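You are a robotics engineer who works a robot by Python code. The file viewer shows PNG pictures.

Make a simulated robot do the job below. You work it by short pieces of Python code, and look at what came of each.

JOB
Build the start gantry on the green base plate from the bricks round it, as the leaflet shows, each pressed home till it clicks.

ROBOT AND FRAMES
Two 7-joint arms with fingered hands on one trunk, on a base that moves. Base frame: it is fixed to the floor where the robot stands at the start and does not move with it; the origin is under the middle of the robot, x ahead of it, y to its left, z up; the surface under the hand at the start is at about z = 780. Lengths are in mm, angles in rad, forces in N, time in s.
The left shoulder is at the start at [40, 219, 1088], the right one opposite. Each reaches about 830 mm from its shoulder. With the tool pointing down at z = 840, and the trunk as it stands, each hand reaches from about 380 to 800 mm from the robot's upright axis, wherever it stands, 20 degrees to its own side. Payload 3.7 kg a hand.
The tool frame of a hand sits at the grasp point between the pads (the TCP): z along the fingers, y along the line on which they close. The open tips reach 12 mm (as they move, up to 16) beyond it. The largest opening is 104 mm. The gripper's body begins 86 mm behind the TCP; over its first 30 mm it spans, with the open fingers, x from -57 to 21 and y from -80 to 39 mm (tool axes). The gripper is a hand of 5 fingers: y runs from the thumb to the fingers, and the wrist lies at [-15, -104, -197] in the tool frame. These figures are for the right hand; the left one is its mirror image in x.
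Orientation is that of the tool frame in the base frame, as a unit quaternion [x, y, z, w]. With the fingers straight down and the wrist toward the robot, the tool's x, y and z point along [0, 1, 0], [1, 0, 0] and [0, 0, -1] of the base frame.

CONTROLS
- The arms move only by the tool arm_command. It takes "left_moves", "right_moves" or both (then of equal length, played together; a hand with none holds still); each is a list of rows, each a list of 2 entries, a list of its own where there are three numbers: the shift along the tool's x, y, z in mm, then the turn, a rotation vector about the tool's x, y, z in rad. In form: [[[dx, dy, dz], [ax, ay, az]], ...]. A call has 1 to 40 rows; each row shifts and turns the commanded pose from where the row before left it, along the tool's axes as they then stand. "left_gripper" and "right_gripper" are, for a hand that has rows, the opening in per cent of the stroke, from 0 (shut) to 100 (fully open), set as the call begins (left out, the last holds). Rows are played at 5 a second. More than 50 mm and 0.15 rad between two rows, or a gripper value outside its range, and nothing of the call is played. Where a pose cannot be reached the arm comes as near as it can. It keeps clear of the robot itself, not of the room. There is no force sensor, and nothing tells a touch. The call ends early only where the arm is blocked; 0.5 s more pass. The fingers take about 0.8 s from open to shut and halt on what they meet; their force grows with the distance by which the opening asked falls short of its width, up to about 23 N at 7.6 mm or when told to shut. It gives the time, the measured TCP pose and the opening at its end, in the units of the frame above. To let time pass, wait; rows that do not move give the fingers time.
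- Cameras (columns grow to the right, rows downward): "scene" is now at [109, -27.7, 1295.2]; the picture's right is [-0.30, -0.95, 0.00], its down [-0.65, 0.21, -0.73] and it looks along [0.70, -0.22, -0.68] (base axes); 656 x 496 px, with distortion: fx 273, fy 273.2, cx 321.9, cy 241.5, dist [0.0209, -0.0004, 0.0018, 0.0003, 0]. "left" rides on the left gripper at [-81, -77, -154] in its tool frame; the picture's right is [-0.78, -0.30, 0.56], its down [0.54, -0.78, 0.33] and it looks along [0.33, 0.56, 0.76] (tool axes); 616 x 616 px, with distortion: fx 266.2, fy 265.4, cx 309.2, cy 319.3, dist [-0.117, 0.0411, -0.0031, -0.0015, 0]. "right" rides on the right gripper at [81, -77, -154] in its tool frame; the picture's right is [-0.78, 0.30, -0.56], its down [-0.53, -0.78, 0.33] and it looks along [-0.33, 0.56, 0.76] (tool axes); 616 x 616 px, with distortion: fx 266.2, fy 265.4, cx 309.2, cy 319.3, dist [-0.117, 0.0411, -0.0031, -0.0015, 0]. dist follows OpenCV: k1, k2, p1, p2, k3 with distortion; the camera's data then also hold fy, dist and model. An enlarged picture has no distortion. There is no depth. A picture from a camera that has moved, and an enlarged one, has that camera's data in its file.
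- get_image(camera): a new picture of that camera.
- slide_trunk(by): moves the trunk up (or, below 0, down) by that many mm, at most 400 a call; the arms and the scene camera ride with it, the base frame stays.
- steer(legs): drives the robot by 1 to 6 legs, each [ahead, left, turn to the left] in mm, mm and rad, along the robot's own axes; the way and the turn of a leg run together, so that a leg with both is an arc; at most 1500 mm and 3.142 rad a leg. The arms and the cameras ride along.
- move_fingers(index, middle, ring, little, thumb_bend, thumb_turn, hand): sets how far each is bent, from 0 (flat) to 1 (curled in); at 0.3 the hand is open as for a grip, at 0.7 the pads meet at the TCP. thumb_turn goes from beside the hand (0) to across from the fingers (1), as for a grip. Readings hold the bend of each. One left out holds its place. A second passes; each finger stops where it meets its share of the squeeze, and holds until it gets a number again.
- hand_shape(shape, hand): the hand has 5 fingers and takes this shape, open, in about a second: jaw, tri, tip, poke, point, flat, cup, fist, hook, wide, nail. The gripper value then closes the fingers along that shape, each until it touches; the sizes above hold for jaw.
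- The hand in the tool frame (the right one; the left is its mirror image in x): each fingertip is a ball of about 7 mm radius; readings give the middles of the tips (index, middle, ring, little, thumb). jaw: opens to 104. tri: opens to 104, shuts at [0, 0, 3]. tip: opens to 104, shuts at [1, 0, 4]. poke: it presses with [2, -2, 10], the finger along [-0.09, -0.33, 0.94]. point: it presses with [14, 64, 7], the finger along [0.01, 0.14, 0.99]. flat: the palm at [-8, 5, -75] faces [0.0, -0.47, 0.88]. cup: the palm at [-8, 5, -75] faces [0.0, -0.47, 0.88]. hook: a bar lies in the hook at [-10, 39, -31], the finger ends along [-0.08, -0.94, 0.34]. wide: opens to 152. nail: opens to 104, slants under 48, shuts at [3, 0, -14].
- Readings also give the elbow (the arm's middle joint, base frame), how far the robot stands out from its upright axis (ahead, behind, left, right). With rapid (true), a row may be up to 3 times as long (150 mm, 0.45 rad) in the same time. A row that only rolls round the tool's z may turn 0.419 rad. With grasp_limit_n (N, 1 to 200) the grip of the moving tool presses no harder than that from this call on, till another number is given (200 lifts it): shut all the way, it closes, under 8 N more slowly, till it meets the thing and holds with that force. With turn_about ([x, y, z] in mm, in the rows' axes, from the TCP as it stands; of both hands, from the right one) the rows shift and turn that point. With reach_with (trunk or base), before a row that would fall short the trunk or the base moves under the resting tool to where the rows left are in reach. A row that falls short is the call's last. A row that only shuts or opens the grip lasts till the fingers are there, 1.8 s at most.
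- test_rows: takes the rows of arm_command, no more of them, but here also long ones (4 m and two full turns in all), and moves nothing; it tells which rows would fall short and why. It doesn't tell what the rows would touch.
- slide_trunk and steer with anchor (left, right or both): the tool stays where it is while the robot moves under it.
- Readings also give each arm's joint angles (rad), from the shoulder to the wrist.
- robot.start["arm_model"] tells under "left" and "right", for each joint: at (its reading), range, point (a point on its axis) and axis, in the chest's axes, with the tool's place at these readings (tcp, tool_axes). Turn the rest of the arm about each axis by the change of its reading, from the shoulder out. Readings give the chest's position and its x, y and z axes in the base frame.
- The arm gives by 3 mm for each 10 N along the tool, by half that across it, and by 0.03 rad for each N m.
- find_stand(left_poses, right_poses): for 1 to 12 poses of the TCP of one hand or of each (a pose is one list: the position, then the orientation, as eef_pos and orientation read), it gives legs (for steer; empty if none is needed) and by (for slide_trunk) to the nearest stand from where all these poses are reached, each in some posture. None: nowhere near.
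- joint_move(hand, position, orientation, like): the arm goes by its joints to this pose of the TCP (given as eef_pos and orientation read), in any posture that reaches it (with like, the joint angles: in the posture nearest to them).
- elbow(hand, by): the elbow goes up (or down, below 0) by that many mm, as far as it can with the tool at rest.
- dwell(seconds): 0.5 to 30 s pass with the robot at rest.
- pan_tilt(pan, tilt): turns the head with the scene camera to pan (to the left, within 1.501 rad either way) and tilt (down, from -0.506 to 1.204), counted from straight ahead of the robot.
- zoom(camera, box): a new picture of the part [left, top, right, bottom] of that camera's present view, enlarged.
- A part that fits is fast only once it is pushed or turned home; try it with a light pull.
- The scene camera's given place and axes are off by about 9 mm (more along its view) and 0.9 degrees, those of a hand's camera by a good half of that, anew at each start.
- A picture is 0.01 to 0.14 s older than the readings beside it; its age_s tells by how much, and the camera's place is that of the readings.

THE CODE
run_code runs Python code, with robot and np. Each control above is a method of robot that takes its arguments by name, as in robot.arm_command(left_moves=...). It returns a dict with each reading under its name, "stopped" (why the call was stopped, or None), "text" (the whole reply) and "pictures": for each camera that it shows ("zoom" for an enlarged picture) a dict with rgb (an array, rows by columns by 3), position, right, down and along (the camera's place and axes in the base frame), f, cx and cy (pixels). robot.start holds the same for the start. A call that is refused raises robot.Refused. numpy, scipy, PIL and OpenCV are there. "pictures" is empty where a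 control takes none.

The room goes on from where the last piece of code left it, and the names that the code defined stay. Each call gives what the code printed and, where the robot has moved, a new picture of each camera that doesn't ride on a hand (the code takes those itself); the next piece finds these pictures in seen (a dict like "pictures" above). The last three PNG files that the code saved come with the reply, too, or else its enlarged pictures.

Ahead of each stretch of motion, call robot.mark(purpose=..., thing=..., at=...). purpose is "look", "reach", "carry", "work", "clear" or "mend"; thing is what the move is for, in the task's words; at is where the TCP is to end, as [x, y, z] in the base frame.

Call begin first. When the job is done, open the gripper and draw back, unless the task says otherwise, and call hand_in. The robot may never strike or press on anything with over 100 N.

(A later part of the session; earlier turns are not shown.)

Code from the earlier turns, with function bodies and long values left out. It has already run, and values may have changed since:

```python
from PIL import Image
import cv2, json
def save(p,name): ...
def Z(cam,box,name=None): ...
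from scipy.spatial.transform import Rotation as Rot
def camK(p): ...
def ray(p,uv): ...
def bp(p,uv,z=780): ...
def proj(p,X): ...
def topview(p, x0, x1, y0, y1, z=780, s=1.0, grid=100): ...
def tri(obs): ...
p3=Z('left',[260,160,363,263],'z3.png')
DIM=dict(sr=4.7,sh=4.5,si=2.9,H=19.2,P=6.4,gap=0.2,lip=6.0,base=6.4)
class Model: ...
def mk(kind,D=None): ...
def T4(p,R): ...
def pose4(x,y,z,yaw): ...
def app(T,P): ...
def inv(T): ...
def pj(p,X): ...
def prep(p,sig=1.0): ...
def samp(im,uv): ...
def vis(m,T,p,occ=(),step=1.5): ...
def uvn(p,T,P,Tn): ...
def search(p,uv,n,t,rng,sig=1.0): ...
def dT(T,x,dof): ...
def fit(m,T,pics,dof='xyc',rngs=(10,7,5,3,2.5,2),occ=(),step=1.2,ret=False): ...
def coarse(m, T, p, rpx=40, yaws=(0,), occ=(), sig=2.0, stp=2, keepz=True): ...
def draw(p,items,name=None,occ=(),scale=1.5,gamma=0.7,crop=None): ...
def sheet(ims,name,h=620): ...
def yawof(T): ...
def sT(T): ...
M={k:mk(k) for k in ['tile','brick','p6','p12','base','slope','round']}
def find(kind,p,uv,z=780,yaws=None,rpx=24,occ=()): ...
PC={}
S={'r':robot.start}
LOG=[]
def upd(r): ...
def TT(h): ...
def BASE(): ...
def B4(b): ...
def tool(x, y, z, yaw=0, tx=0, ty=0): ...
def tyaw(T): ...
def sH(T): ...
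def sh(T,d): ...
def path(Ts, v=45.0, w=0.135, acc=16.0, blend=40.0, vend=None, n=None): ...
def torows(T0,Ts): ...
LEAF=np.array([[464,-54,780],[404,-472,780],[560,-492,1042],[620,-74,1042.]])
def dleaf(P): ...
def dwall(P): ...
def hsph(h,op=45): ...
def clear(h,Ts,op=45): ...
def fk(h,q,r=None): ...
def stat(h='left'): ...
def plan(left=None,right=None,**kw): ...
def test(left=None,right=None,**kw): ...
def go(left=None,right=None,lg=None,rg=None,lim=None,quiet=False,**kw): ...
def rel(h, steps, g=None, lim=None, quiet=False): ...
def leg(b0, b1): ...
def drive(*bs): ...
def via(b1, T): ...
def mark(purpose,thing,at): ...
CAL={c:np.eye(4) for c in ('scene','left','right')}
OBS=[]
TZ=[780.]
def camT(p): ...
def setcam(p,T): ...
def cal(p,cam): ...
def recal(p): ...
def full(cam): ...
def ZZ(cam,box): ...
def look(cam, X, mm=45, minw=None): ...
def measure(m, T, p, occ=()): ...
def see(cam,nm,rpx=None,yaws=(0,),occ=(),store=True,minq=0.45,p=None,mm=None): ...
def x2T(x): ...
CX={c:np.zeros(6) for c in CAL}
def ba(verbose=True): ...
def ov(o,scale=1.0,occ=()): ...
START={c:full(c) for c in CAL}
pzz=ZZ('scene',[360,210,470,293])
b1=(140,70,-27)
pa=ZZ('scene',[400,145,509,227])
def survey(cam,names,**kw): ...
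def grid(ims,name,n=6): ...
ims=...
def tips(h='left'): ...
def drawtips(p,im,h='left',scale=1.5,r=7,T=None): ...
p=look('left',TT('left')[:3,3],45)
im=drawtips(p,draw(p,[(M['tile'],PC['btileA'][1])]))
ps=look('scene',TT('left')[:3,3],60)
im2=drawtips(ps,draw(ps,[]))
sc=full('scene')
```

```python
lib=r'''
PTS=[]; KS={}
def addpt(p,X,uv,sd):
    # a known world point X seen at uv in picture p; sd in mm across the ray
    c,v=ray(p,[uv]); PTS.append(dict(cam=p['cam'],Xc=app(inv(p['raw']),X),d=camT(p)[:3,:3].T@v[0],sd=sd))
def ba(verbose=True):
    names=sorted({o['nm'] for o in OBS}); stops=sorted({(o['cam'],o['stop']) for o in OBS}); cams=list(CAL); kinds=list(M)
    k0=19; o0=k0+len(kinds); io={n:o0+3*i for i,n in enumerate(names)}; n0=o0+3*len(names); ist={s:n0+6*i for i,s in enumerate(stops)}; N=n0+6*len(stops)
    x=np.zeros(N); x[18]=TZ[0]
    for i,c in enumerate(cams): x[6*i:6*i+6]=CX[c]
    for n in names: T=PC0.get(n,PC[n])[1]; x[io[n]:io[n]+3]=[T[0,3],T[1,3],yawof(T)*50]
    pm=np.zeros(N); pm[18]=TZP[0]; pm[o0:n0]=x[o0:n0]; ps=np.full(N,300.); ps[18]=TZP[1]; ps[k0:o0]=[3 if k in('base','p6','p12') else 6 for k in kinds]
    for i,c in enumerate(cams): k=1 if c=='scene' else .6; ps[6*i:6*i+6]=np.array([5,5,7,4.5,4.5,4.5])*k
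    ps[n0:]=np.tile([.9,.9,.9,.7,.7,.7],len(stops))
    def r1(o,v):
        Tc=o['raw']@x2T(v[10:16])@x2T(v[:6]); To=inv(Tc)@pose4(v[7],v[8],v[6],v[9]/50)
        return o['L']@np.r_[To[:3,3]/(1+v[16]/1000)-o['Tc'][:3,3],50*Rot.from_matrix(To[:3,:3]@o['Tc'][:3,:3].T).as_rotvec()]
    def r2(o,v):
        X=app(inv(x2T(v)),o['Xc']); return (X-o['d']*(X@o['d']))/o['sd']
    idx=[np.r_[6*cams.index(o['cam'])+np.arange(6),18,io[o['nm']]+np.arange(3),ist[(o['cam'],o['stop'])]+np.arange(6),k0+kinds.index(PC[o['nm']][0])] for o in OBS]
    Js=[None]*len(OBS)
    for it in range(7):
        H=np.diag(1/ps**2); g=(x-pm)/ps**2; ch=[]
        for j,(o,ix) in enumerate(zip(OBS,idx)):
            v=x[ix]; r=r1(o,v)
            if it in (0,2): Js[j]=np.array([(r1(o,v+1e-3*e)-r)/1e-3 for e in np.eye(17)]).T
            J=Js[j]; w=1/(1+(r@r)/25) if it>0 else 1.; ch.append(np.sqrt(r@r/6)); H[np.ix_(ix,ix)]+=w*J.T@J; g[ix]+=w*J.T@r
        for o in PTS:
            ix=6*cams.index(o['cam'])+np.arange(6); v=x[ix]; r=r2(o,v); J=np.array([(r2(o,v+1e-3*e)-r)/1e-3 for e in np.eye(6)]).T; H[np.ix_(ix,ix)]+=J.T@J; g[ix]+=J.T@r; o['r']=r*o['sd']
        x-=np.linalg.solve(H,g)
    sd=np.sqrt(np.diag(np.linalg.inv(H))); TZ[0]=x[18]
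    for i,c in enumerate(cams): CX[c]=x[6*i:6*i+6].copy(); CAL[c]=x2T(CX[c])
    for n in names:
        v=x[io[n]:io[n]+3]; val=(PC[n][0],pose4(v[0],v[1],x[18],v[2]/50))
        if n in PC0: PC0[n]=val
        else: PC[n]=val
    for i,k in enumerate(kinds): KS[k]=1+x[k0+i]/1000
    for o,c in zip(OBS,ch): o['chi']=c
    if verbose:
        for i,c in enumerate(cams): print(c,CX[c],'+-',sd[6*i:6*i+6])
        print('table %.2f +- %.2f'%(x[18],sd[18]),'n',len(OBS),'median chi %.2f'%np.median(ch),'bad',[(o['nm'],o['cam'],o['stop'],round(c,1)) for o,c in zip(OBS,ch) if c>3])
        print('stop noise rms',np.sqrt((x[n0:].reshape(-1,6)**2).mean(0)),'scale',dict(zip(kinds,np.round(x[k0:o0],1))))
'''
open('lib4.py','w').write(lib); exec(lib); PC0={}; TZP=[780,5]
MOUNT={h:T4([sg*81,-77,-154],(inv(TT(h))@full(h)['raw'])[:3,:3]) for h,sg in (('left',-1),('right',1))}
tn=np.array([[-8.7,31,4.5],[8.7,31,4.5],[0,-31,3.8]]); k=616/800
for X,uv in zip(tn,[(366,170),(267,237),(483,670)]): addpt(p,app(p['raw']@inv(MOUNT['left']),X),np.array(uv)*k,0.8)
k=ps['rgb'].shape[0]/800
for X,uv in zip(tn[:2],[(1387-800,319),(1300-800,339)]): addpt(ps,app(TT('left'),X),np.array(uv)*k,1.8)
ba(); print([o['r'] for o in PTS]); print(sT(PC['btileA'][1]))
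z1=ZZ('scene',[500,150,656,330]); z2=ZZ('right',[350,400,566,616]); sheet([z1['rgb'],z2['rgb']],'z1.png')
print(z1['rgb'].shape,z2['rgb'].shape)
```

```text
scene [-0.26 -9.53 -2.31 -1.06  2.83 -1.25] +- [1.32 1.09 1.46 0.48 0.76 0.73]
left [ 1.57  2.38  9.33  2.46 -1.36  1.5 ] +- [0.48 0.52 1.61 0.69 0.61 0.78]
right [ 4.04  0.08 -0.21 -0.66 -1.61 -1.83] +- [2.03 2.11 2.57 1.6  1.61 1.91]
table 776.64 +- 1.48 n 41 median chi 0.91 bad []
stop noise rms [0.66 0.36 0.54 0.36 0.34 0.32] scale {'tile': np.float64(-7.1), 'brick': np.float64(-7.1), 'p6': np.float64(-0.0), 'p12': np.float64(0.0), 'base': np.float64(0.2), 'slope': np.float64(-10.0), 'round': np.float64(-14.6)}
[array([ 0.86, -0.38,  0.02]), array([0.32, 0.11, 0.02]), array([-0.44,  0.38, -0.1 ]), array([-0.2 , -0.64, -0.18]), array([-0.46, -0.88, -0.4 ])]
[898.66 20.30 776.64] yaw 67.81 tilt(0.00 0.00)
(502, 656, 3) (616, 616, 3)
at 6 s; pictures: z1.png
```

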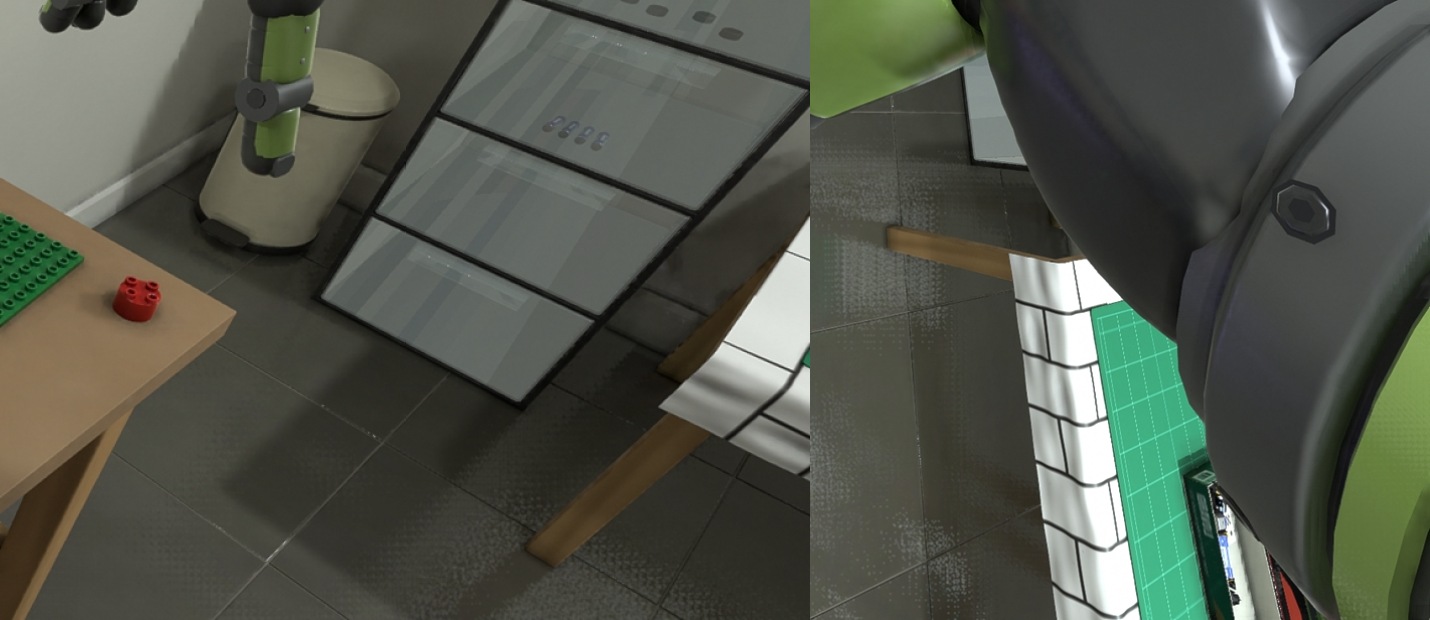

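```python
print('cloth corner',tri([(recal(z1),np.array([660,408])*502/620),(recal(z2),np.array([200,254])*616/620)]), bp(recal(z2),np.array([[200,254],[246,612]])*616/620,600))
LEAF[:]=[[463,-62,777],[410,-485,777],[560,-497,1042],[622,-80,1042]]
def grasp_pose(nm,near,z,period=90,off=0):
    T=PC[nm][1]; a=np.degrees(yawof(T))+off; a=a+period*np.round((near-a)/period); return tool(T[0,3],T[1,3],z,a)
Tg=grasp_pose('btileA',-22,TZ[0]+11.5)
mark('reach','black tile',Tg)
go(left=[sh(Tg,[0,0,55]),sh(Tg,[0,0,12])],vend=10)
o=see('left','btileA',mm=40); print(sT(o['T']),o['q'],'in tool',sT(inv(MOUNT['left']@CAL['left']@o['Tc']@np.eye(4))))
def intool(o,h='left'): return MOUNT[h]@CAL[h]@o['Tc']
print(intool(o))
im=drawtips(o['p'],ov(o,1.5)); ps=look('scene',TT('left')[:3,3],60); im2=drawtips(ps,draw(ps,[(M['tile'],PC['btileA'][1])]))
sheet([im,im2],'o1.png',800)
```

```text
cloth corner (array([  -90.7 , -1456.13,   408.32]), [0.12, 0.12]) [[   -3.29 -1197.15   600.  ]
 [ -342.53 -1151.55   600.  ]]
t 7.6 left [898.8 20.2 798.5] yaw -22.2 zdir(0.3 0.0) w 47.5 q [1.082, 0.442, -0.693, 0.887, 0.637, -1.103, 0.291] elb [566.2, 241.3, 962.4] base [139.8, 71.2, -0.472] chest z 1086.8
[899.30 21.43 777.22] yaw 67.78 tilt(-0.98 -0.32) 0.935672514619883 in tool [-0.84 0.37 21.85] yaw 0.13 tilt(-0.54 0.66)
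[[ 1.    0.   -0.01  1.05]
 [ 0.   -1.   -0.01  0.62]
 [-0.01  0.01 -1.   21.83]
 [ 0.    0.    0.    1.  ]]
at 8 s; pictures: scene, o1.png
```

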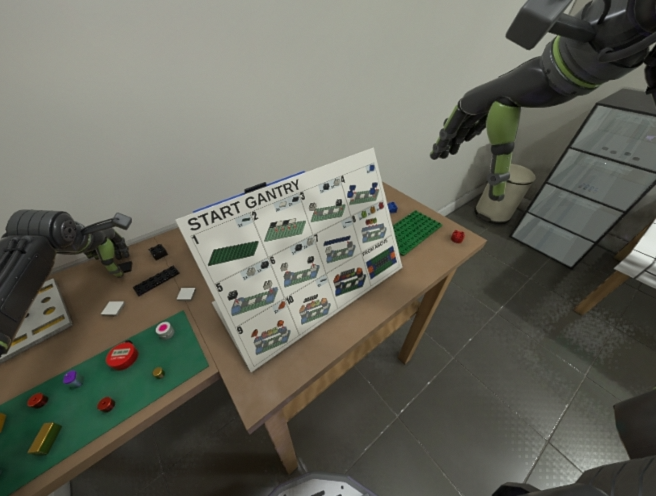

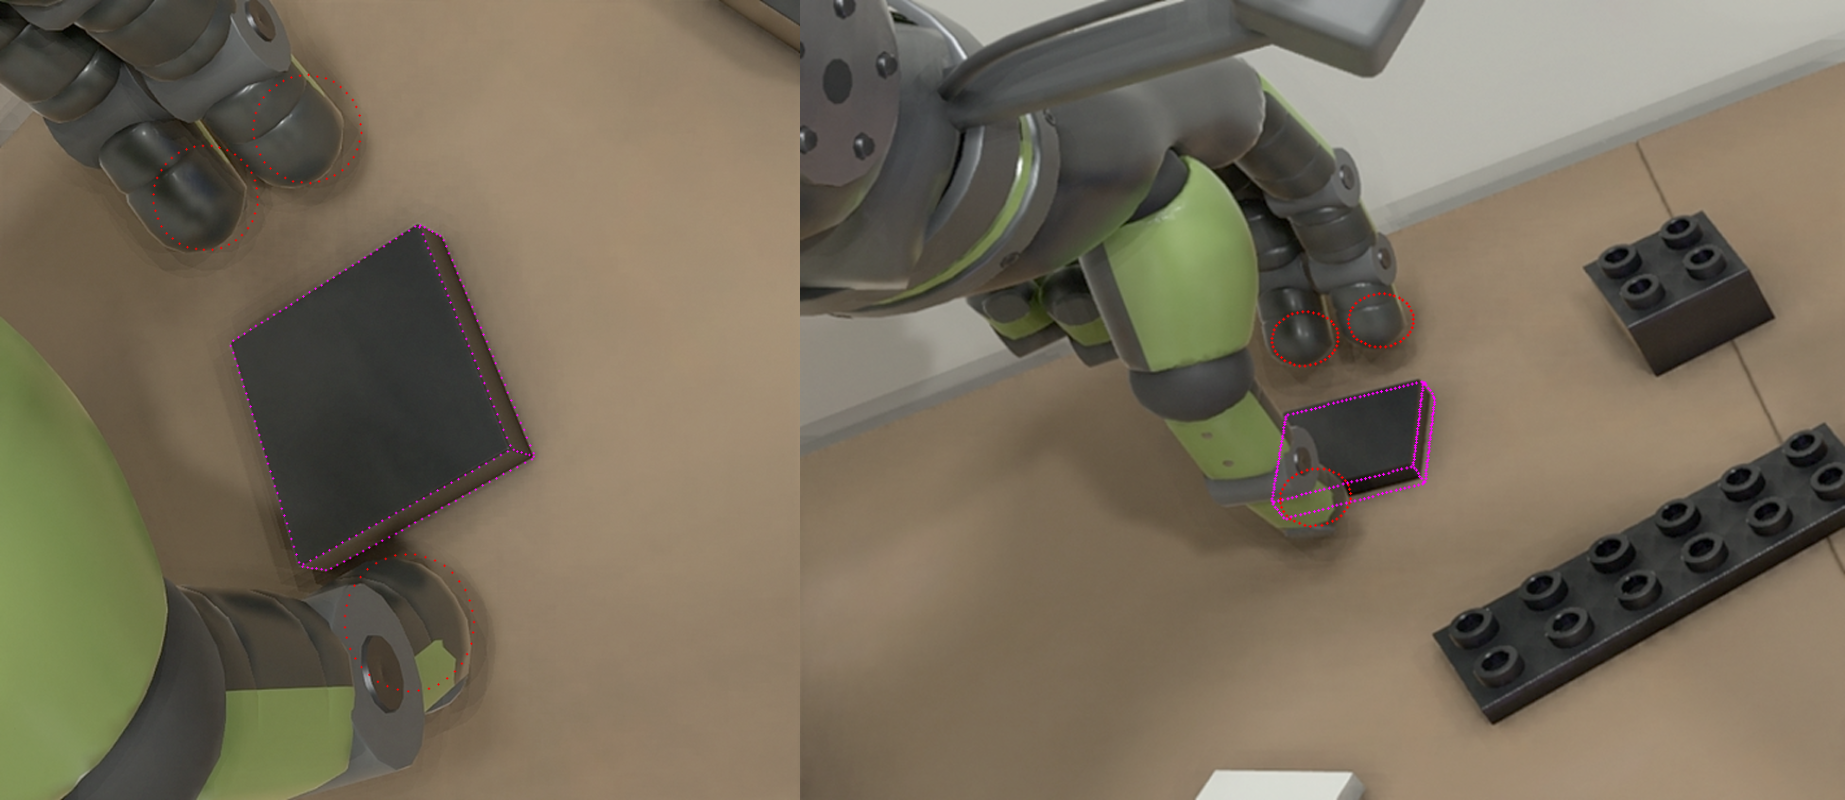

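```python
def dimfit(kind,T,p,keys,occ=()):
    D=dict(DIM)
    for it in range(4):
        m=mk(kind,D); T,q,obs,sd=fit(m,T,[p],'xyzabc',rngs=(3,2),ret=True,occ=occ,step=0.8); _,P,n,tq,W=obs[0]
        f=lambda x:((pj(p,app(dT(T,x,'xyzabc'),P))-tq)*n).sum(1)
        r=f(np.zeros(6)); J=[(f(1e-3*e)-r)/1e-3 for e in np.eye(6)]
        # derivative of the points with respect to each size: nearest-point shift on a changed model
        from scipy.spatial import cKDTree
        cam=app(inv(T),p['position']); h0=m.hides; m.hides=lambda P,c,eps=0:np.zeros(len(P),bool); P0,_=m.samples(cam,0.8); ix=cKDTree(P0).query(P)[1]
        for k in keys:
            m2=mk(kind,{**D,k:D[k]+1e-3}); m2.hides=m.hides; P2,_=m2.samples(cam,0.8)
            if len(P2)!=len(P0): m2=mk(kind,{**D,k:D[k]-1e-3}); m2.hides=m.hides; P2,_=m2.samples(cam,0.8); dP=-(P2-P0)[ix]
            else: dP=(P2-P0)[ix]
            J.append((((pj(p,app(T,P+dP))-tq)*n).sum(1)-r)/1e-3)
        J=np.array(J).T; w=W/(1+(r/0.8)**2); H=(J*w[:,None]).T@J+1e-2*np.eye(J.shape[1]); x=-np.linalg.solve(H,(J*w[:,None]).T@r)
        T=dT(T,x[:6],'xyzabc')
        for k,d in zip(keys,x[6:]): D[k]+=d
    return {k:round(D[k],2) for k in keys},q,sT(T)
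ob=see('left','bbrickA',mm=18); o6=see('left','p6',mm=8); ow=see('left','wtileA',mm=18)
print(dimfit('brick',ob['T'],ob['p'],['gap','sr','sh','si','H']))
print(dimfit('p6',o6['T'],o6['p'],['gap','sr','sh','si','P']))
print(dimfit('tile',o['T'],o['p'],['P']))
for nm,keys in [('wbrickA',['gap','sr','sh','si','H']),('wbrickB',['gap','sr','sh','si','H']),('orangeA',['gap','sr','sh','H','lip']),('yellow',['gap','sr','sh','H'])]:
    oo=[x for x in OBS if x['nm']==nm][0]; print(nm,dimfit(PC[nm][0],oo['T'],p3,keys))
os_=see('scene','base',store=False); print(dimfit('base',os_['T'],os_['p'],['gap','sr','sh','si','base']))
sheet([ov(ob,1.5),ov(o6,1.5)],'o1.png',900)
```

```text
({'gap': np.float64(0.58), 'sr': np.float64(4.64), 'sh': np.float64(4.19), 'si': np.float64(2.96), 'H': np.float64(18.87)}, 0.8537586523414079, '[886.55 -59.96 780.08] yaw -0.38 tilt(0.15 -0.28)')
({'gap': np.float64(0.66), 'sr': np.float64(4.68), 'sh': np.float64(4.13), 'si': np.float64(2.89), 'P': np.float64(6.79)}, 0.7091916617838452, '[801.44 -21.08 779.64] yaw 90.84 tilt(0.28 -0.41)')
({'P': np.float64(5.91)}, 0.9607843137254902, '[898.63 21.15 778.63] yaw 67.73 tilt(-0.21 -0.16)')
wbrickA ({'gap': np.float64(0.52), 'sr': np.float64(4.59), 'sh': np.float64(4.2), 'si': np.float64(2.83), 'H': np.float64(18.67)}, 0.8994106485103399, '[780.41 330.55 785.18] yaw 63.52 tilt(0.07 0.04)')
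wbrickB ({'gap': np.float64(0.37), 'sr': np.float64(4.6), 'sh': np.float64(4.22), 'si': np.float64(2.77), 'H': np.float64(18.8)}, 0.9136860039101894, '[814.55 393.34 783.44] yaw 19.83 tilt(-0.11 0.02)')
orangeA ({'gap': np.float64(0.2), 'sr': np.float64(4.66), 'sh': np.float64(4.31), 'H': np.float64(19.29), 'lip': np.float64(6.54)}, 0.9557978162890505, '[885.53 322.62 779.02] yaw -114.46 tilt(0.07 0.77)')
yellow ({'gap': np.float64(0.74), 'sr': np.float64(4.52), 'sh': np.float64(4.56), 'H': np.float64(18.51)}, 0.9153891665526359, '[818.81 470.03 782.41] yaw 84.58 tilt(-0.11 -0.50)')
({'gap': np.float64(0.28), 'sr': np.float64(4.6), 'sh': np.float64(4.18), 'si': np.float64(2.56), 'base': np.float64(5.85)}, 0.7953305444533052, '[473.40 -613.59 779.05] yaw 86.94 tilt(-0.01 -0.13)')
at 8 s; pictures: o1.png
```

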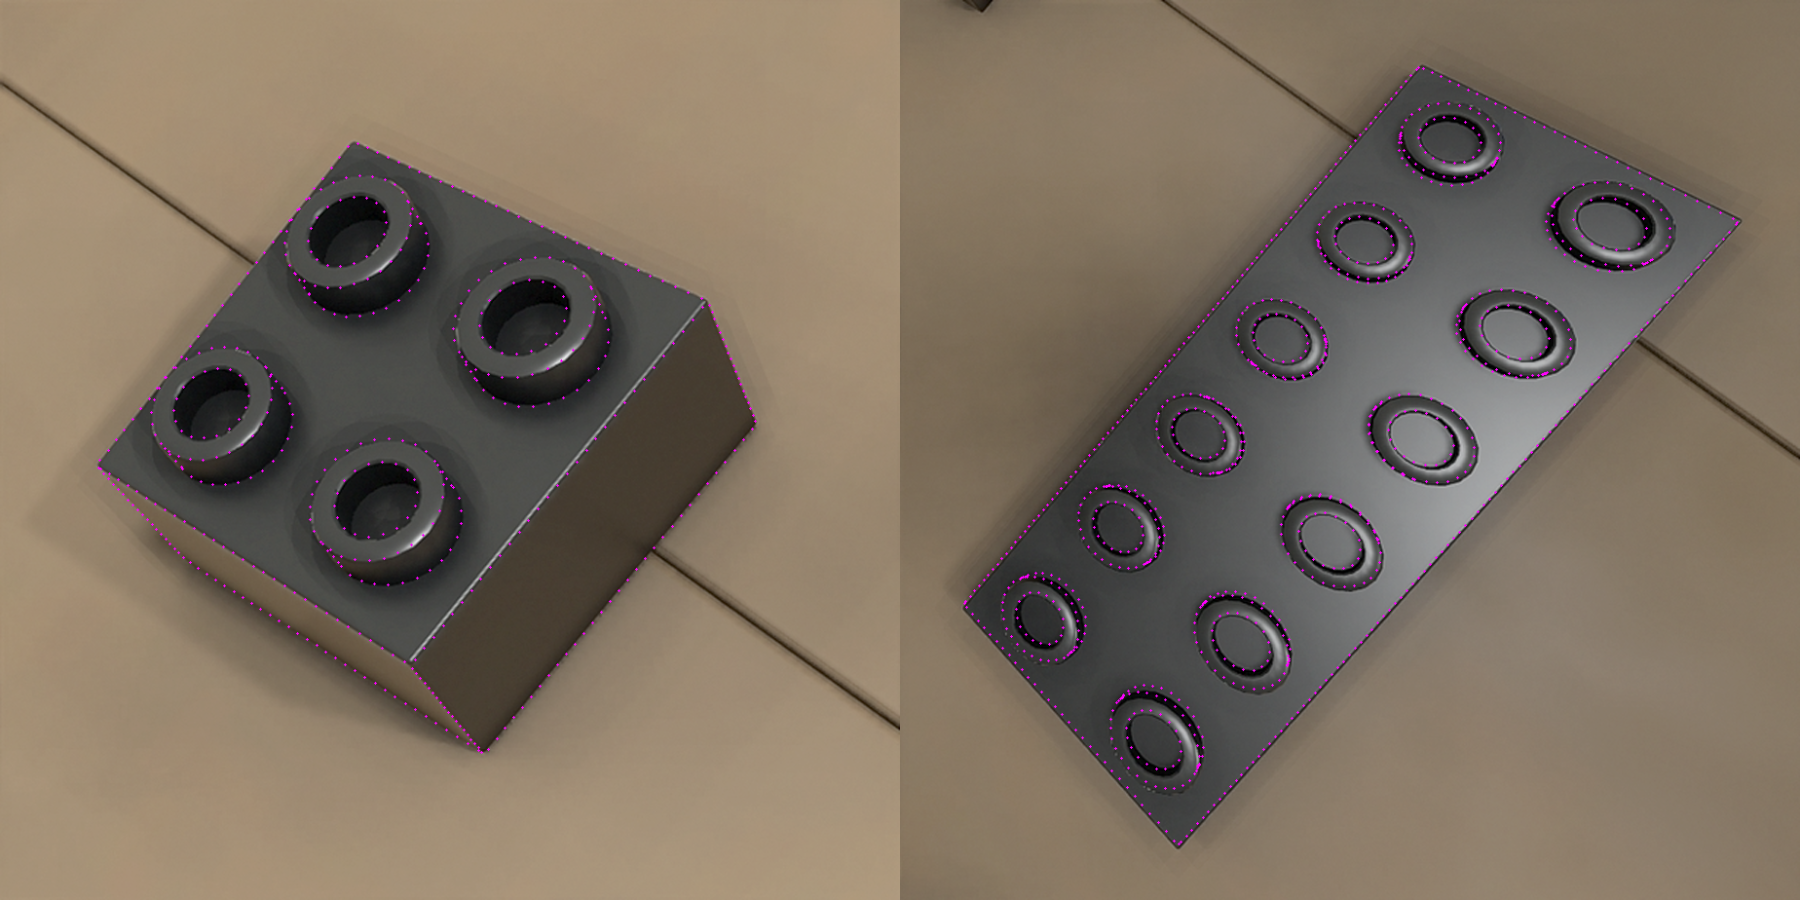

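```python
ba(False)
for x in OBS: x['Tc']=x['Tc'].copy(); x['Tc'][:3,3]*=KS[PC[x['nm']][0]]; x['L']=x['L']*0.7
lib=r'''
def mk(kind,D=None):
    D={**dict(sr=4.63,sh=4.1,si=2.87,H=19.2,P=6.4,gap=0.5,lip=6.4,base=6.4,b=0.16),**(D or {})}; m=Model(); g=D['gap']; m.kind=kind; b=D['b']
    def stud(x,y,h): m.cylinder(x,y,h-0.05,h+D['sh'],D['sr'],D['si'])
    def box(nx,ny,h,studs=True):
        a=nx*8-g/2; m.prism([(-a,b),(a,b),(a,h-b),(-a,h-b)],ny*16-g); m.h=h
        if studs:
            for i in range(nx):
                for j in range(ny): stud((i-(nx-1)/2)*16,(j-(ny-1)/2)*16,h)
    if kind=='tile': box(2,2,D['P'],False)
    elif kind=='brick': box(2,2,D['H'])
    elif kind=='p6': box(6,2,D['P'])
    elif kind=='p12': box(12,2,D['P'])
    elif kind=='base': box(12,6,D['base'])
    elif kind=='slope':
        a=16-g/2; H=D['H']; m.prism([(-a,b),(a,b),(a,D['lip']),(0,H-b/2),(-a,H-b)],32-g); m.h=H
        for y in (-8,8): stud(-8,y,H)
    elif kind=='round':
        H=D['H']; m.cylinder(0,0,b,H-b,16-g/2-0.1); m.h=H
        for x in (-8,8):
            for y in (-8,8): stud(x,y,H)
    return m
def handocc(h='left',grow=1.5):
    # capsules along the three working fingers, from the tips' readings
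    t=tips(h); sg=-1 if h=='left' else 1; caps=[]
    for i,kx in ((0,10),(1,-10)):
        a=t[i]; mid=np.array([a[0],a[1]*.75+17,-30]); caps+=[(a,mid,7.5),(mid,np.array([sg*kx,30,-80]),10)]
    a=t[4]; mid=np.array([0,a[1]*.8-17,-24]); caps+=[(a,mid,7.5),(mid,np.array([0,a[1]*.4-36,-55]),11),(np.array([0,a[1]*.4-36,-55]),np.array([0,-42,-90]),18),(np.array([-sg*5,-45,-105]),np.array([-sg*10,-80,-160]),34),(np.array([0,20,-90]),np.array([0,-30,-110]),20)]
    T=TT(h); C=np.vstack([np.c_[app(T,a+np.linspace(0,1,9)[:,None]*(b-a)),np.full(9,r+grow)] for a,b,r in caps])
    def f(W,p):
        c=np.array(p['position']); V=W-c; L=np.linalg.norm(V,axis=1); V=V/L[:,None]; O=C[:,:3]-c; t=V@O.T
        d2=(O**2).sum(1)[None]-t*t; return ((d2<C[:,3]**2)&(t<L[:,None]+3)).any(1)
    return f
def intool(o,h='left'): return MOUNT[h]@CAL[h]@o['Tc']
def sI(T):
    a=np.degrees(np.arctan2(T[1,0],T[0,0])); return 'in tool [%.2f %.2f %.2f] yaw %.2f tilt(%.2f %.2f)'%(*T[:3,3],a,np.degrees(T[0,2]),np.degrees(T[1,2]))
'''
open('lib5.py','w').write(lib); exec(lib)
M={k:mk(k) for k in M}
OBS[:]=[x for x in OBS if x['stop']!=len(LOG)]
for nm in ('btileA','bbrickA','p6','wtileA'): o=see('left',nm,mm=20,occ=[handocc()]); print(nm,sT(o['T']),o['q'],sI(intool(o)))
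ba()
```

```text
btileA [898.17 20.89 778.97] yaw 67.77 tilt(-0.46 -0.16) 0.9451219512195121 in tool [0.13 -0.22 20.08] yaw 0.14 tilt(-0.20 -0.24)
bbrickA [886.96 -60.07 779.28] yaw -0.40 tilt(0.08 -0.05) 0.7941791016183661 in tool [-79.11 19.85 19.65] yaw 68.30 tilt(0.11 0.22)
p6 [801.69 -21.04 779.65] yaw 90.89 tilt(0.22 -0.13) 0.713925270122728 in tool [-75.01 -73.84 19.07] yaw -22.99 tilt(0.09 0.38)
wtileA [787.35 75.80 779.37] yaw 44.62 tilt(0.23 -0.28) 1.0 in tool [9.32 -123.55 19.43] yaw 23.29 tilt(-0.05 0.45)
scene [ -1.34 -10.32  -2.89  -0.75   3.34  -1.9 ] +- [1.33 1.11 1.43 0.53 0.74 0.71]
left [ 1.7   2.68  8.67  3.38 -1.34  0.57] +- [0.47 0.51 1.63 0.62 0.56 0.72]
right [ 3.91  0.01  0.51 -0.48 -0.24 -2.01] +- [2.15 2.25 2.85 1.74 1.81 2.08]
table 778.88 +- 1.47 n 45 median chi 0.74 bad []
stop noise rms [0.49 0.43 0.37 0.42 0.26 0.35] scale {'tile': np.float64(-1.9), 'brick': np.float64(-2.1), 'p6': np.float64(0.0), 'p12': np.float64(0.0), 'base': np.float64(-1.1), 'slope': np.float64(-3.7), 'round': np.float64(-4.4)}
at 8 s; pictures: 105_zoom.png, 106_zoom.png, 107_zoom.png
```

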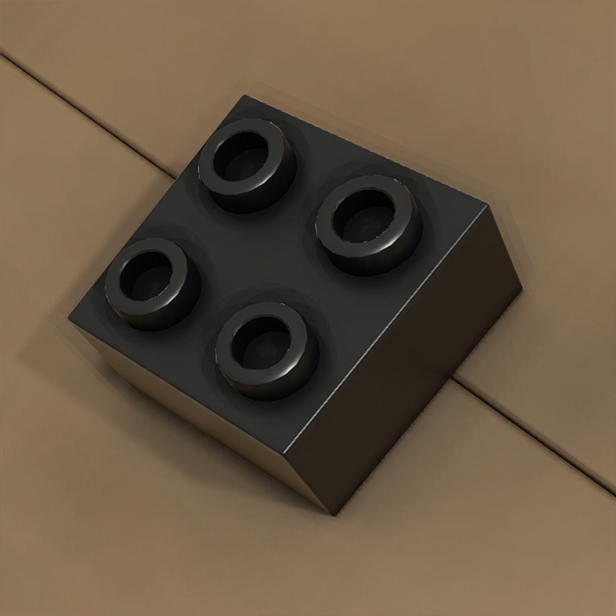

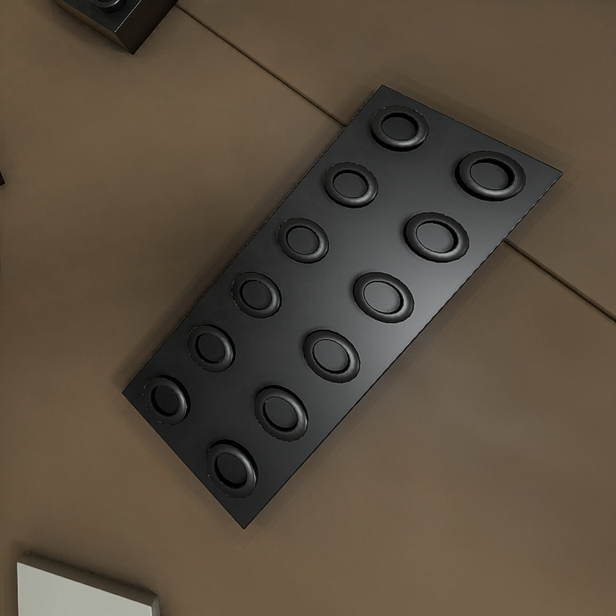

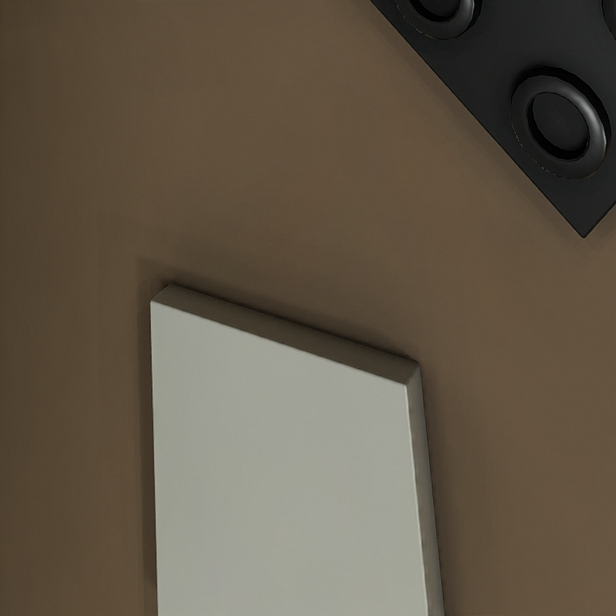

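```python
def blank(): Image.new('RGB',(28,28)).save('n.png')
def track(nm,h='left',Tt=None,mm=22,occ=None,dof='xyzabc',rpx=None,p=None):
    # sight a part with the hand camera, starting from a guess in the tool frame
    k,T=PC[nm]
    if Tt is not None:
        pc=full(h); PC[nm]=(k,camT(pc)@inv(MOUNT[h]@CAL[h])@Tt)
    o=see(h,nm,mm=mm,occ=[handocc(h)] if occ is None else occ,store=False,rpx=rpx,p=p); PC[nm]=(k,T); return o
rel('left',[[0,0,-5],[0,0,-2.5],[0,0,-1.5]])
o=track('btileA'); print(sI(intool(o)),o['q']); print(tips())
ps=look('scene',TT('left')[:3,3],40)
sheet([ov(o,1.5),draw(ps,[])],'o1.png',620)
```

```text
t 8.5 left [898.1 19.3 792.4] yaw -22.2 zdir(0.3 0.0) w 47.9 q [1.075, 0.436, -0.693, 0.873, 0.634, -1.084, 0.288] elb [562.7, 238.4, 962.6] base [139.8, 71.2, -0.472] chest z 1086.8
in tool [0.38 -1.00 12.76] yaw 0.11 tilt(-0.28 -0.25) 0.9239766081871345
[[ -9.5  30.6   4.4]
 [  8.3  31.    4.8]
 [ 24.7  -7.1 -54.9]
 [ 36.7  -9.1 -62. ]
 [ -0.4 -31.4   3.8]]
at 8 s; pictures: scene, o1.png
```

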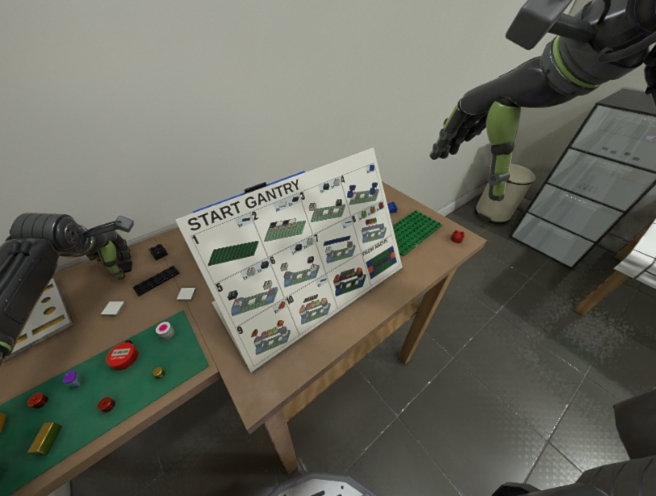

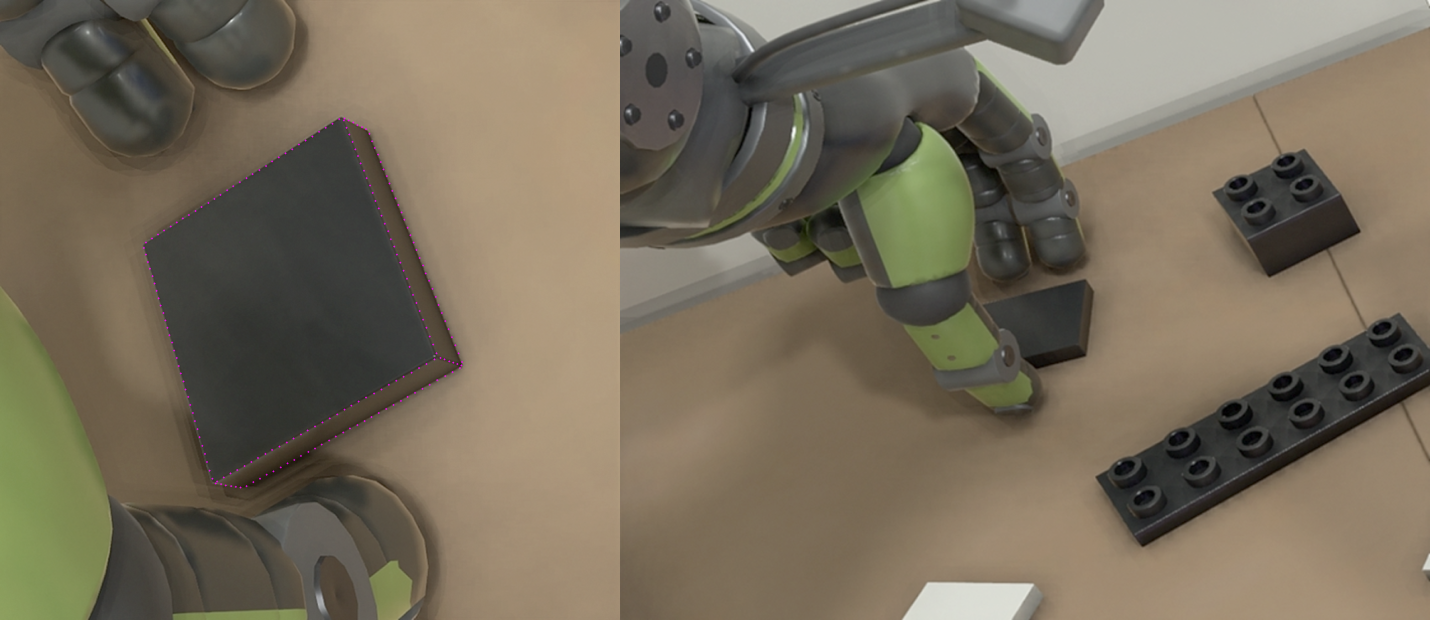

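```python
rel('left',[[0,0,0]],g=0,lim=8)
o=track('btileA'); print(sI(intool(o)),o['q']); print(tips(),S['r']['left_bend'])
ps=look('scene',TT('left')[:3,3],40)
sheet([ov(o,1.5),draw(ps,[])],'o1.png',620)
```

```text
t 9.2 left [897.6 18.9 792.7] yaw -22.2 zdir(0.2 -0.0) w 34.1 q [1.077, 0.435, -0.693, 0.867, 0.635, -1.087, 0.286] elb [563.8, 237.2, 962.2] base [139.8, 71.2, -0.472] chest z 1086.8
in tool [1.00 -0.58 13.19] yaw 0.16 tilt(-0.46 -0.53) 0.9436882267279447
[[ -8.9  21.9   3.8]
 [  8.5  22.2   4. ]
 [ 24.7  -7.1 -54.9]
 [ 36.7  -9.1 -62. ]
 [ -0.4 -28.3   2.6]] [0.58, 0.59, 0.95, 0.96, 0.56, 1.0]
at 9 s; pictures: scene, o1.png
```

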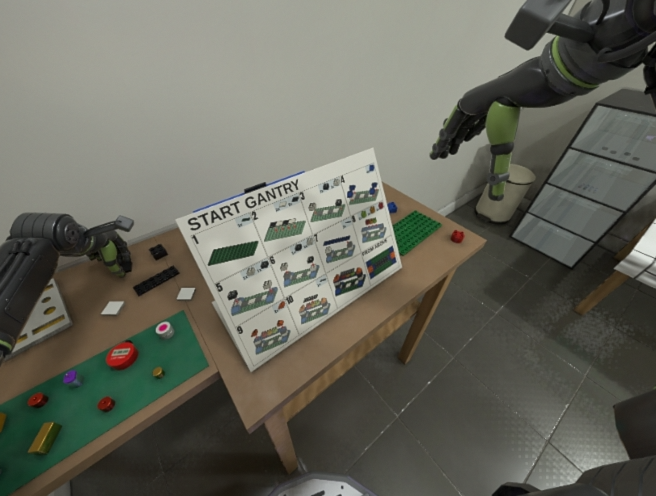

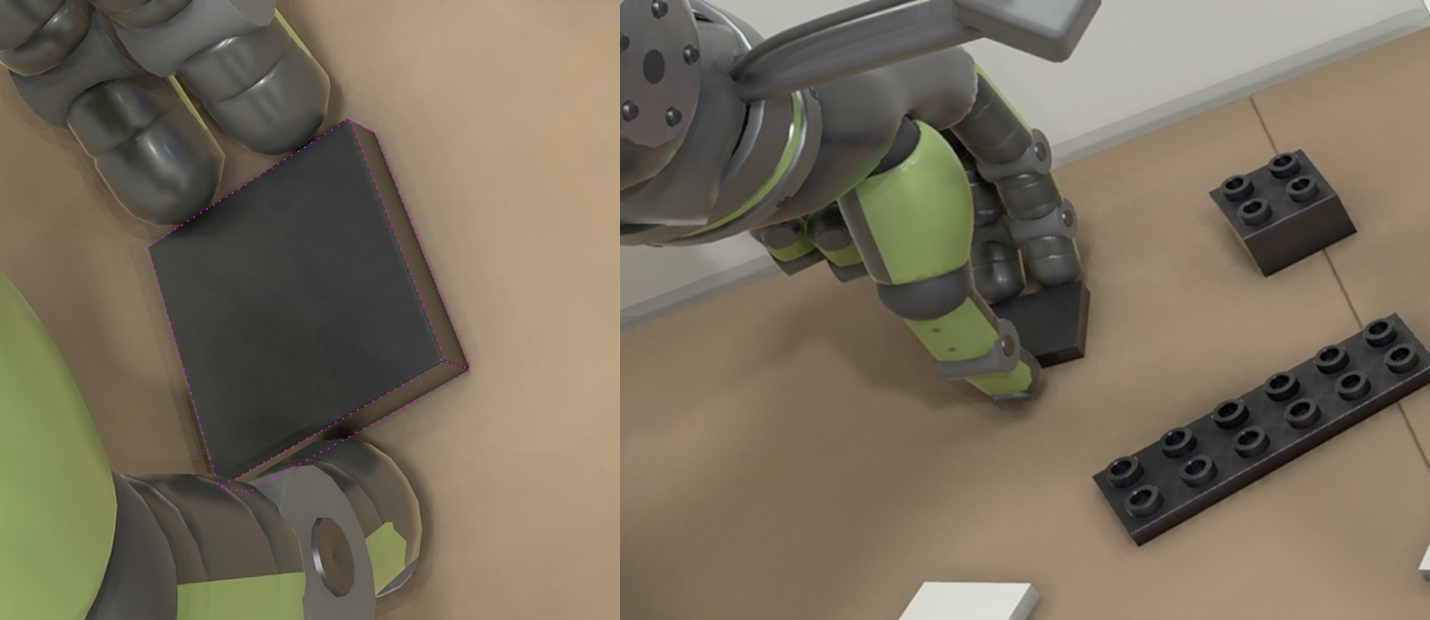

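```python
rel('left',[[0,0,0.8],[0,0,0.7],[0,0,0]])
o=track('btileA'); print(sI(intool(o)),o['q']); print(tips(),S['r']['left_bend'])
ps=look('scene',TT('left')[:3,3],40)
sheet([ov(o,1.5),draw(ps,[])],'o1.png',620)
```

```text
t 10.5 left [899.3 20.0 793.7] yaw -22.0 zdir(0.2 -0.1) w 21.6 q [1.077, 0.436, -0.691, 0.876, 0.635, -1.089, 0.29] elb [564.6, 239.7, 962.7] base [139.8, 71.2, -0.472] chest z 1086.8
in tool [0.74 -2.74 15.17] yaw -0.65 tilt(-0.66 -0.28) 0.89
[[ -8.7  16.1   4. ]
 [ 10.   15.8   4.1]
 [ 25.   -7.6 -60.7]
 [ 36.   -7.  -67.2]
 [ -0.1 -23.1   3.3]] [0.63, 0.63, 0.99, 1.0, 0.6, 1.0]
at 10 s; pictures: scene, o1.png
```

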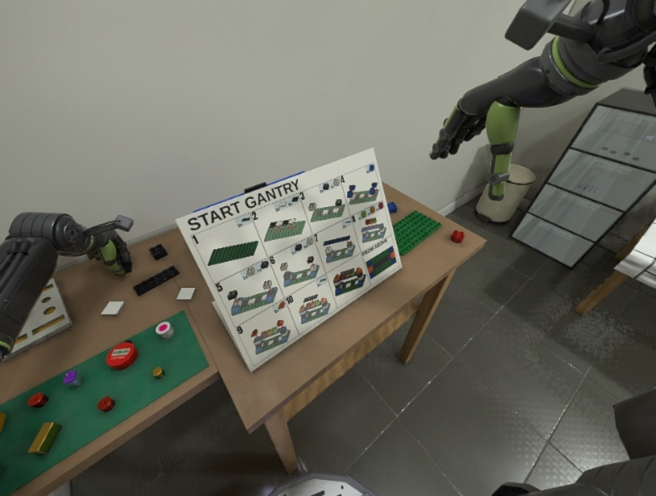

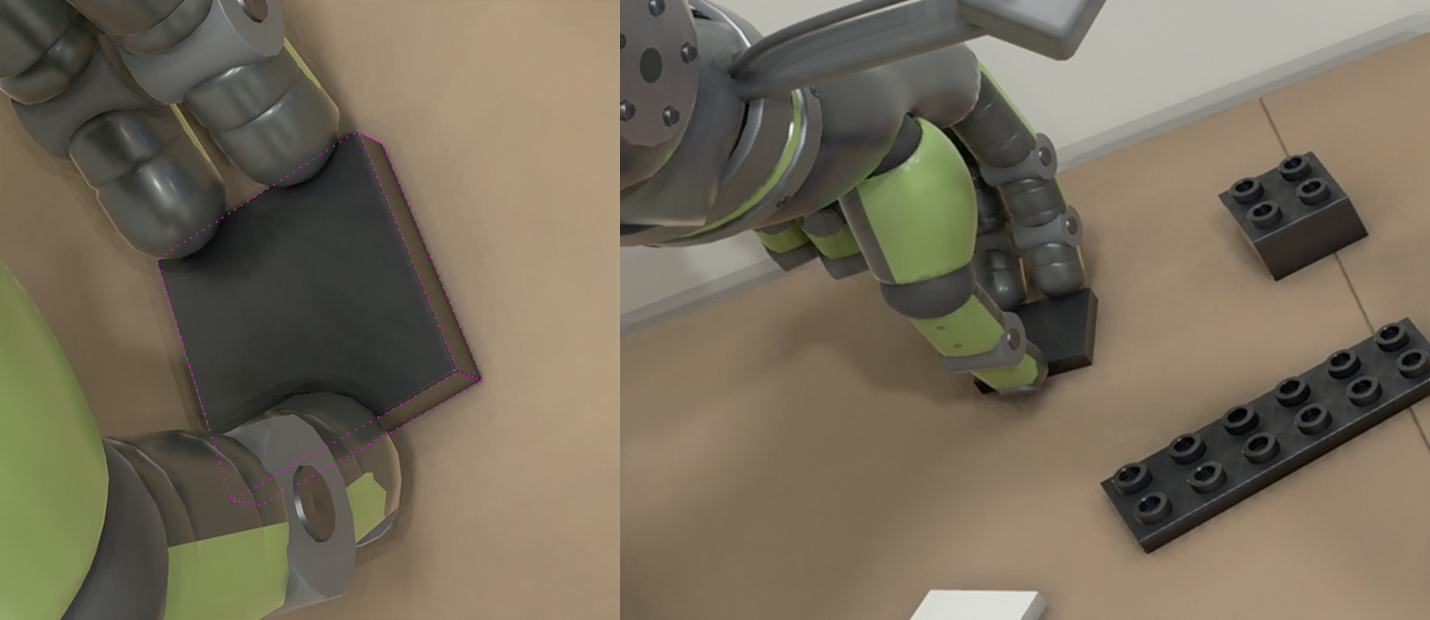

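```python
mark('mend','black tile',TT('left'))
rel('left',[[0,0,0]],g=39)
o=track('btileA'); print(sI(intool(o)),o['q']); print(tips(),S['r']['left_bend'])
ps=look('scene',app(TT('left'),[0,0,0]),30)
sheet([ov(o,1.5),draw(ps,[])],'o1.png',620)
```

```text
t 11.8 left [900.0 20.9 792.1] yaw -22.0 zdir(0.2 -0.0) w 43.7 q [1.072, 0.438, -0.693, 0.878, 0.634, -1.087, 0.29] elb [564.8, 238.9, 963.2] base [139.9, 71.2, -0.472] chest z 1087.9
in tool [-0.17 -1.99 12.55] yaw -0.70 tilt(-0.21 -0.31) 0.9615384615384616
[[ -8.6  26.6   4.3]
 [  8.6  28.2   3.3]
 [ 25.3  -7.1 -56. ]
 [ 35.5  -7.4 -61.5]
 [  0.4 -31.4   3.3]] [0.54, 0.54, 0.95, 0.96, 0.51, 1.0]
at 12 s; pictures: scene, o1.png
```

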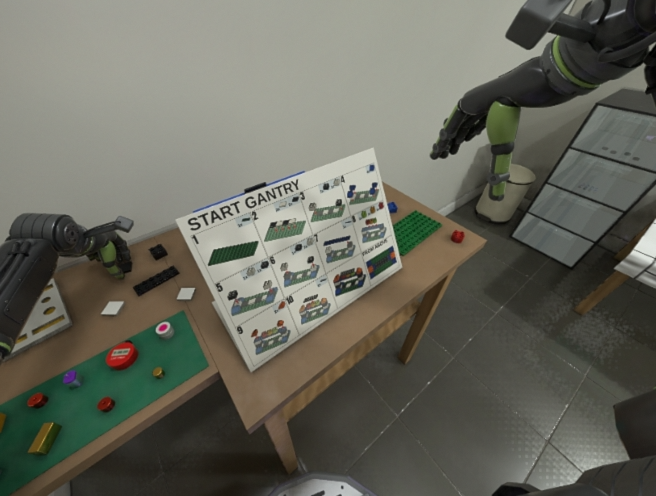

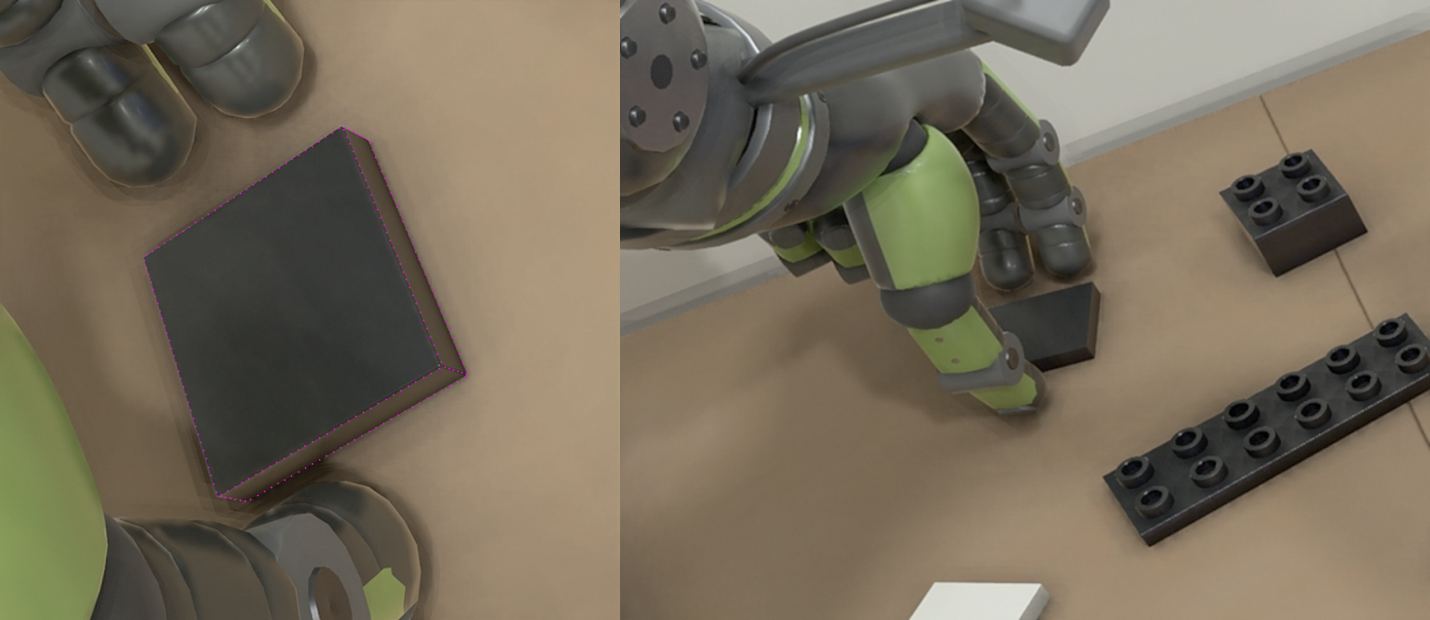

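```python
rel('left',[[0,0,5],[-0.8,0.3,4]])
upd(robot.hand_shape(shape='nail',hand='left')); print(tips(),S['r']['left_bend'])
rel('left',[[0,0,0]],g=40)
o=track('btileA'); print(sI(intool(o)),o['q']); print(tips(),S['r']['left_bend'])
ps=look('scene',app(TT('left'),[0,0,0]),30); pl_=look('left',app(TT('left'),[0,0,0]),45)
sheet([draw(pl_,[]),draw(ps,[])],'o1.png',760)
```

```text
t 12.7 left [898.0 20.3 799.5] yaw -22.0 zdir(0.1 0.1) w 40.6 q [1.08, 0.443, -0.689, 0.895, 0.635, -1.11, 0.295] elb [565.5, 237.8, 965.7] base [139.8, 71.2, -0.472] chest z 1087.9
[[ -1.2  56.    3.8]
 [  9.6  -4.1 -43.4]
 [ 25.3  -7.1 -56. ]
 [ 35.5 -10.2 -62. ]
 [  0.  -57.    2.2]] [0.32, 0.9, 0.95, 0.96, 0.35, 0.98]
t 15.2 left [898.1 20.2 799.5] yaw -22.0 zdir(0.1 0.1) w 42.5 q [1.08, 0.443, -0.689, 0.895, 0.635, -1.11, 0.295] elb [565.5, 237.8, 965.7] base [139.8, 71.2, -0.472] chest z 1087.9
in tool [-0.05 -1.52 20.82] yaw -0.70 tilt(-0.20 -0.27) 0.9366197183098591
[[ -1.3  28.3 -14.1]
 [  9.3  -3.5 -47.9]
 [ 25.3  -7.1 -56. ]
 [ 36.2  -8.  -61.8]
 [ -1.  -29.2 -14.9]] [0.63, 0.93, 0.95, 0.96, 0.42, 1.0]
at 15 s; pictures: scene, o1.png
```

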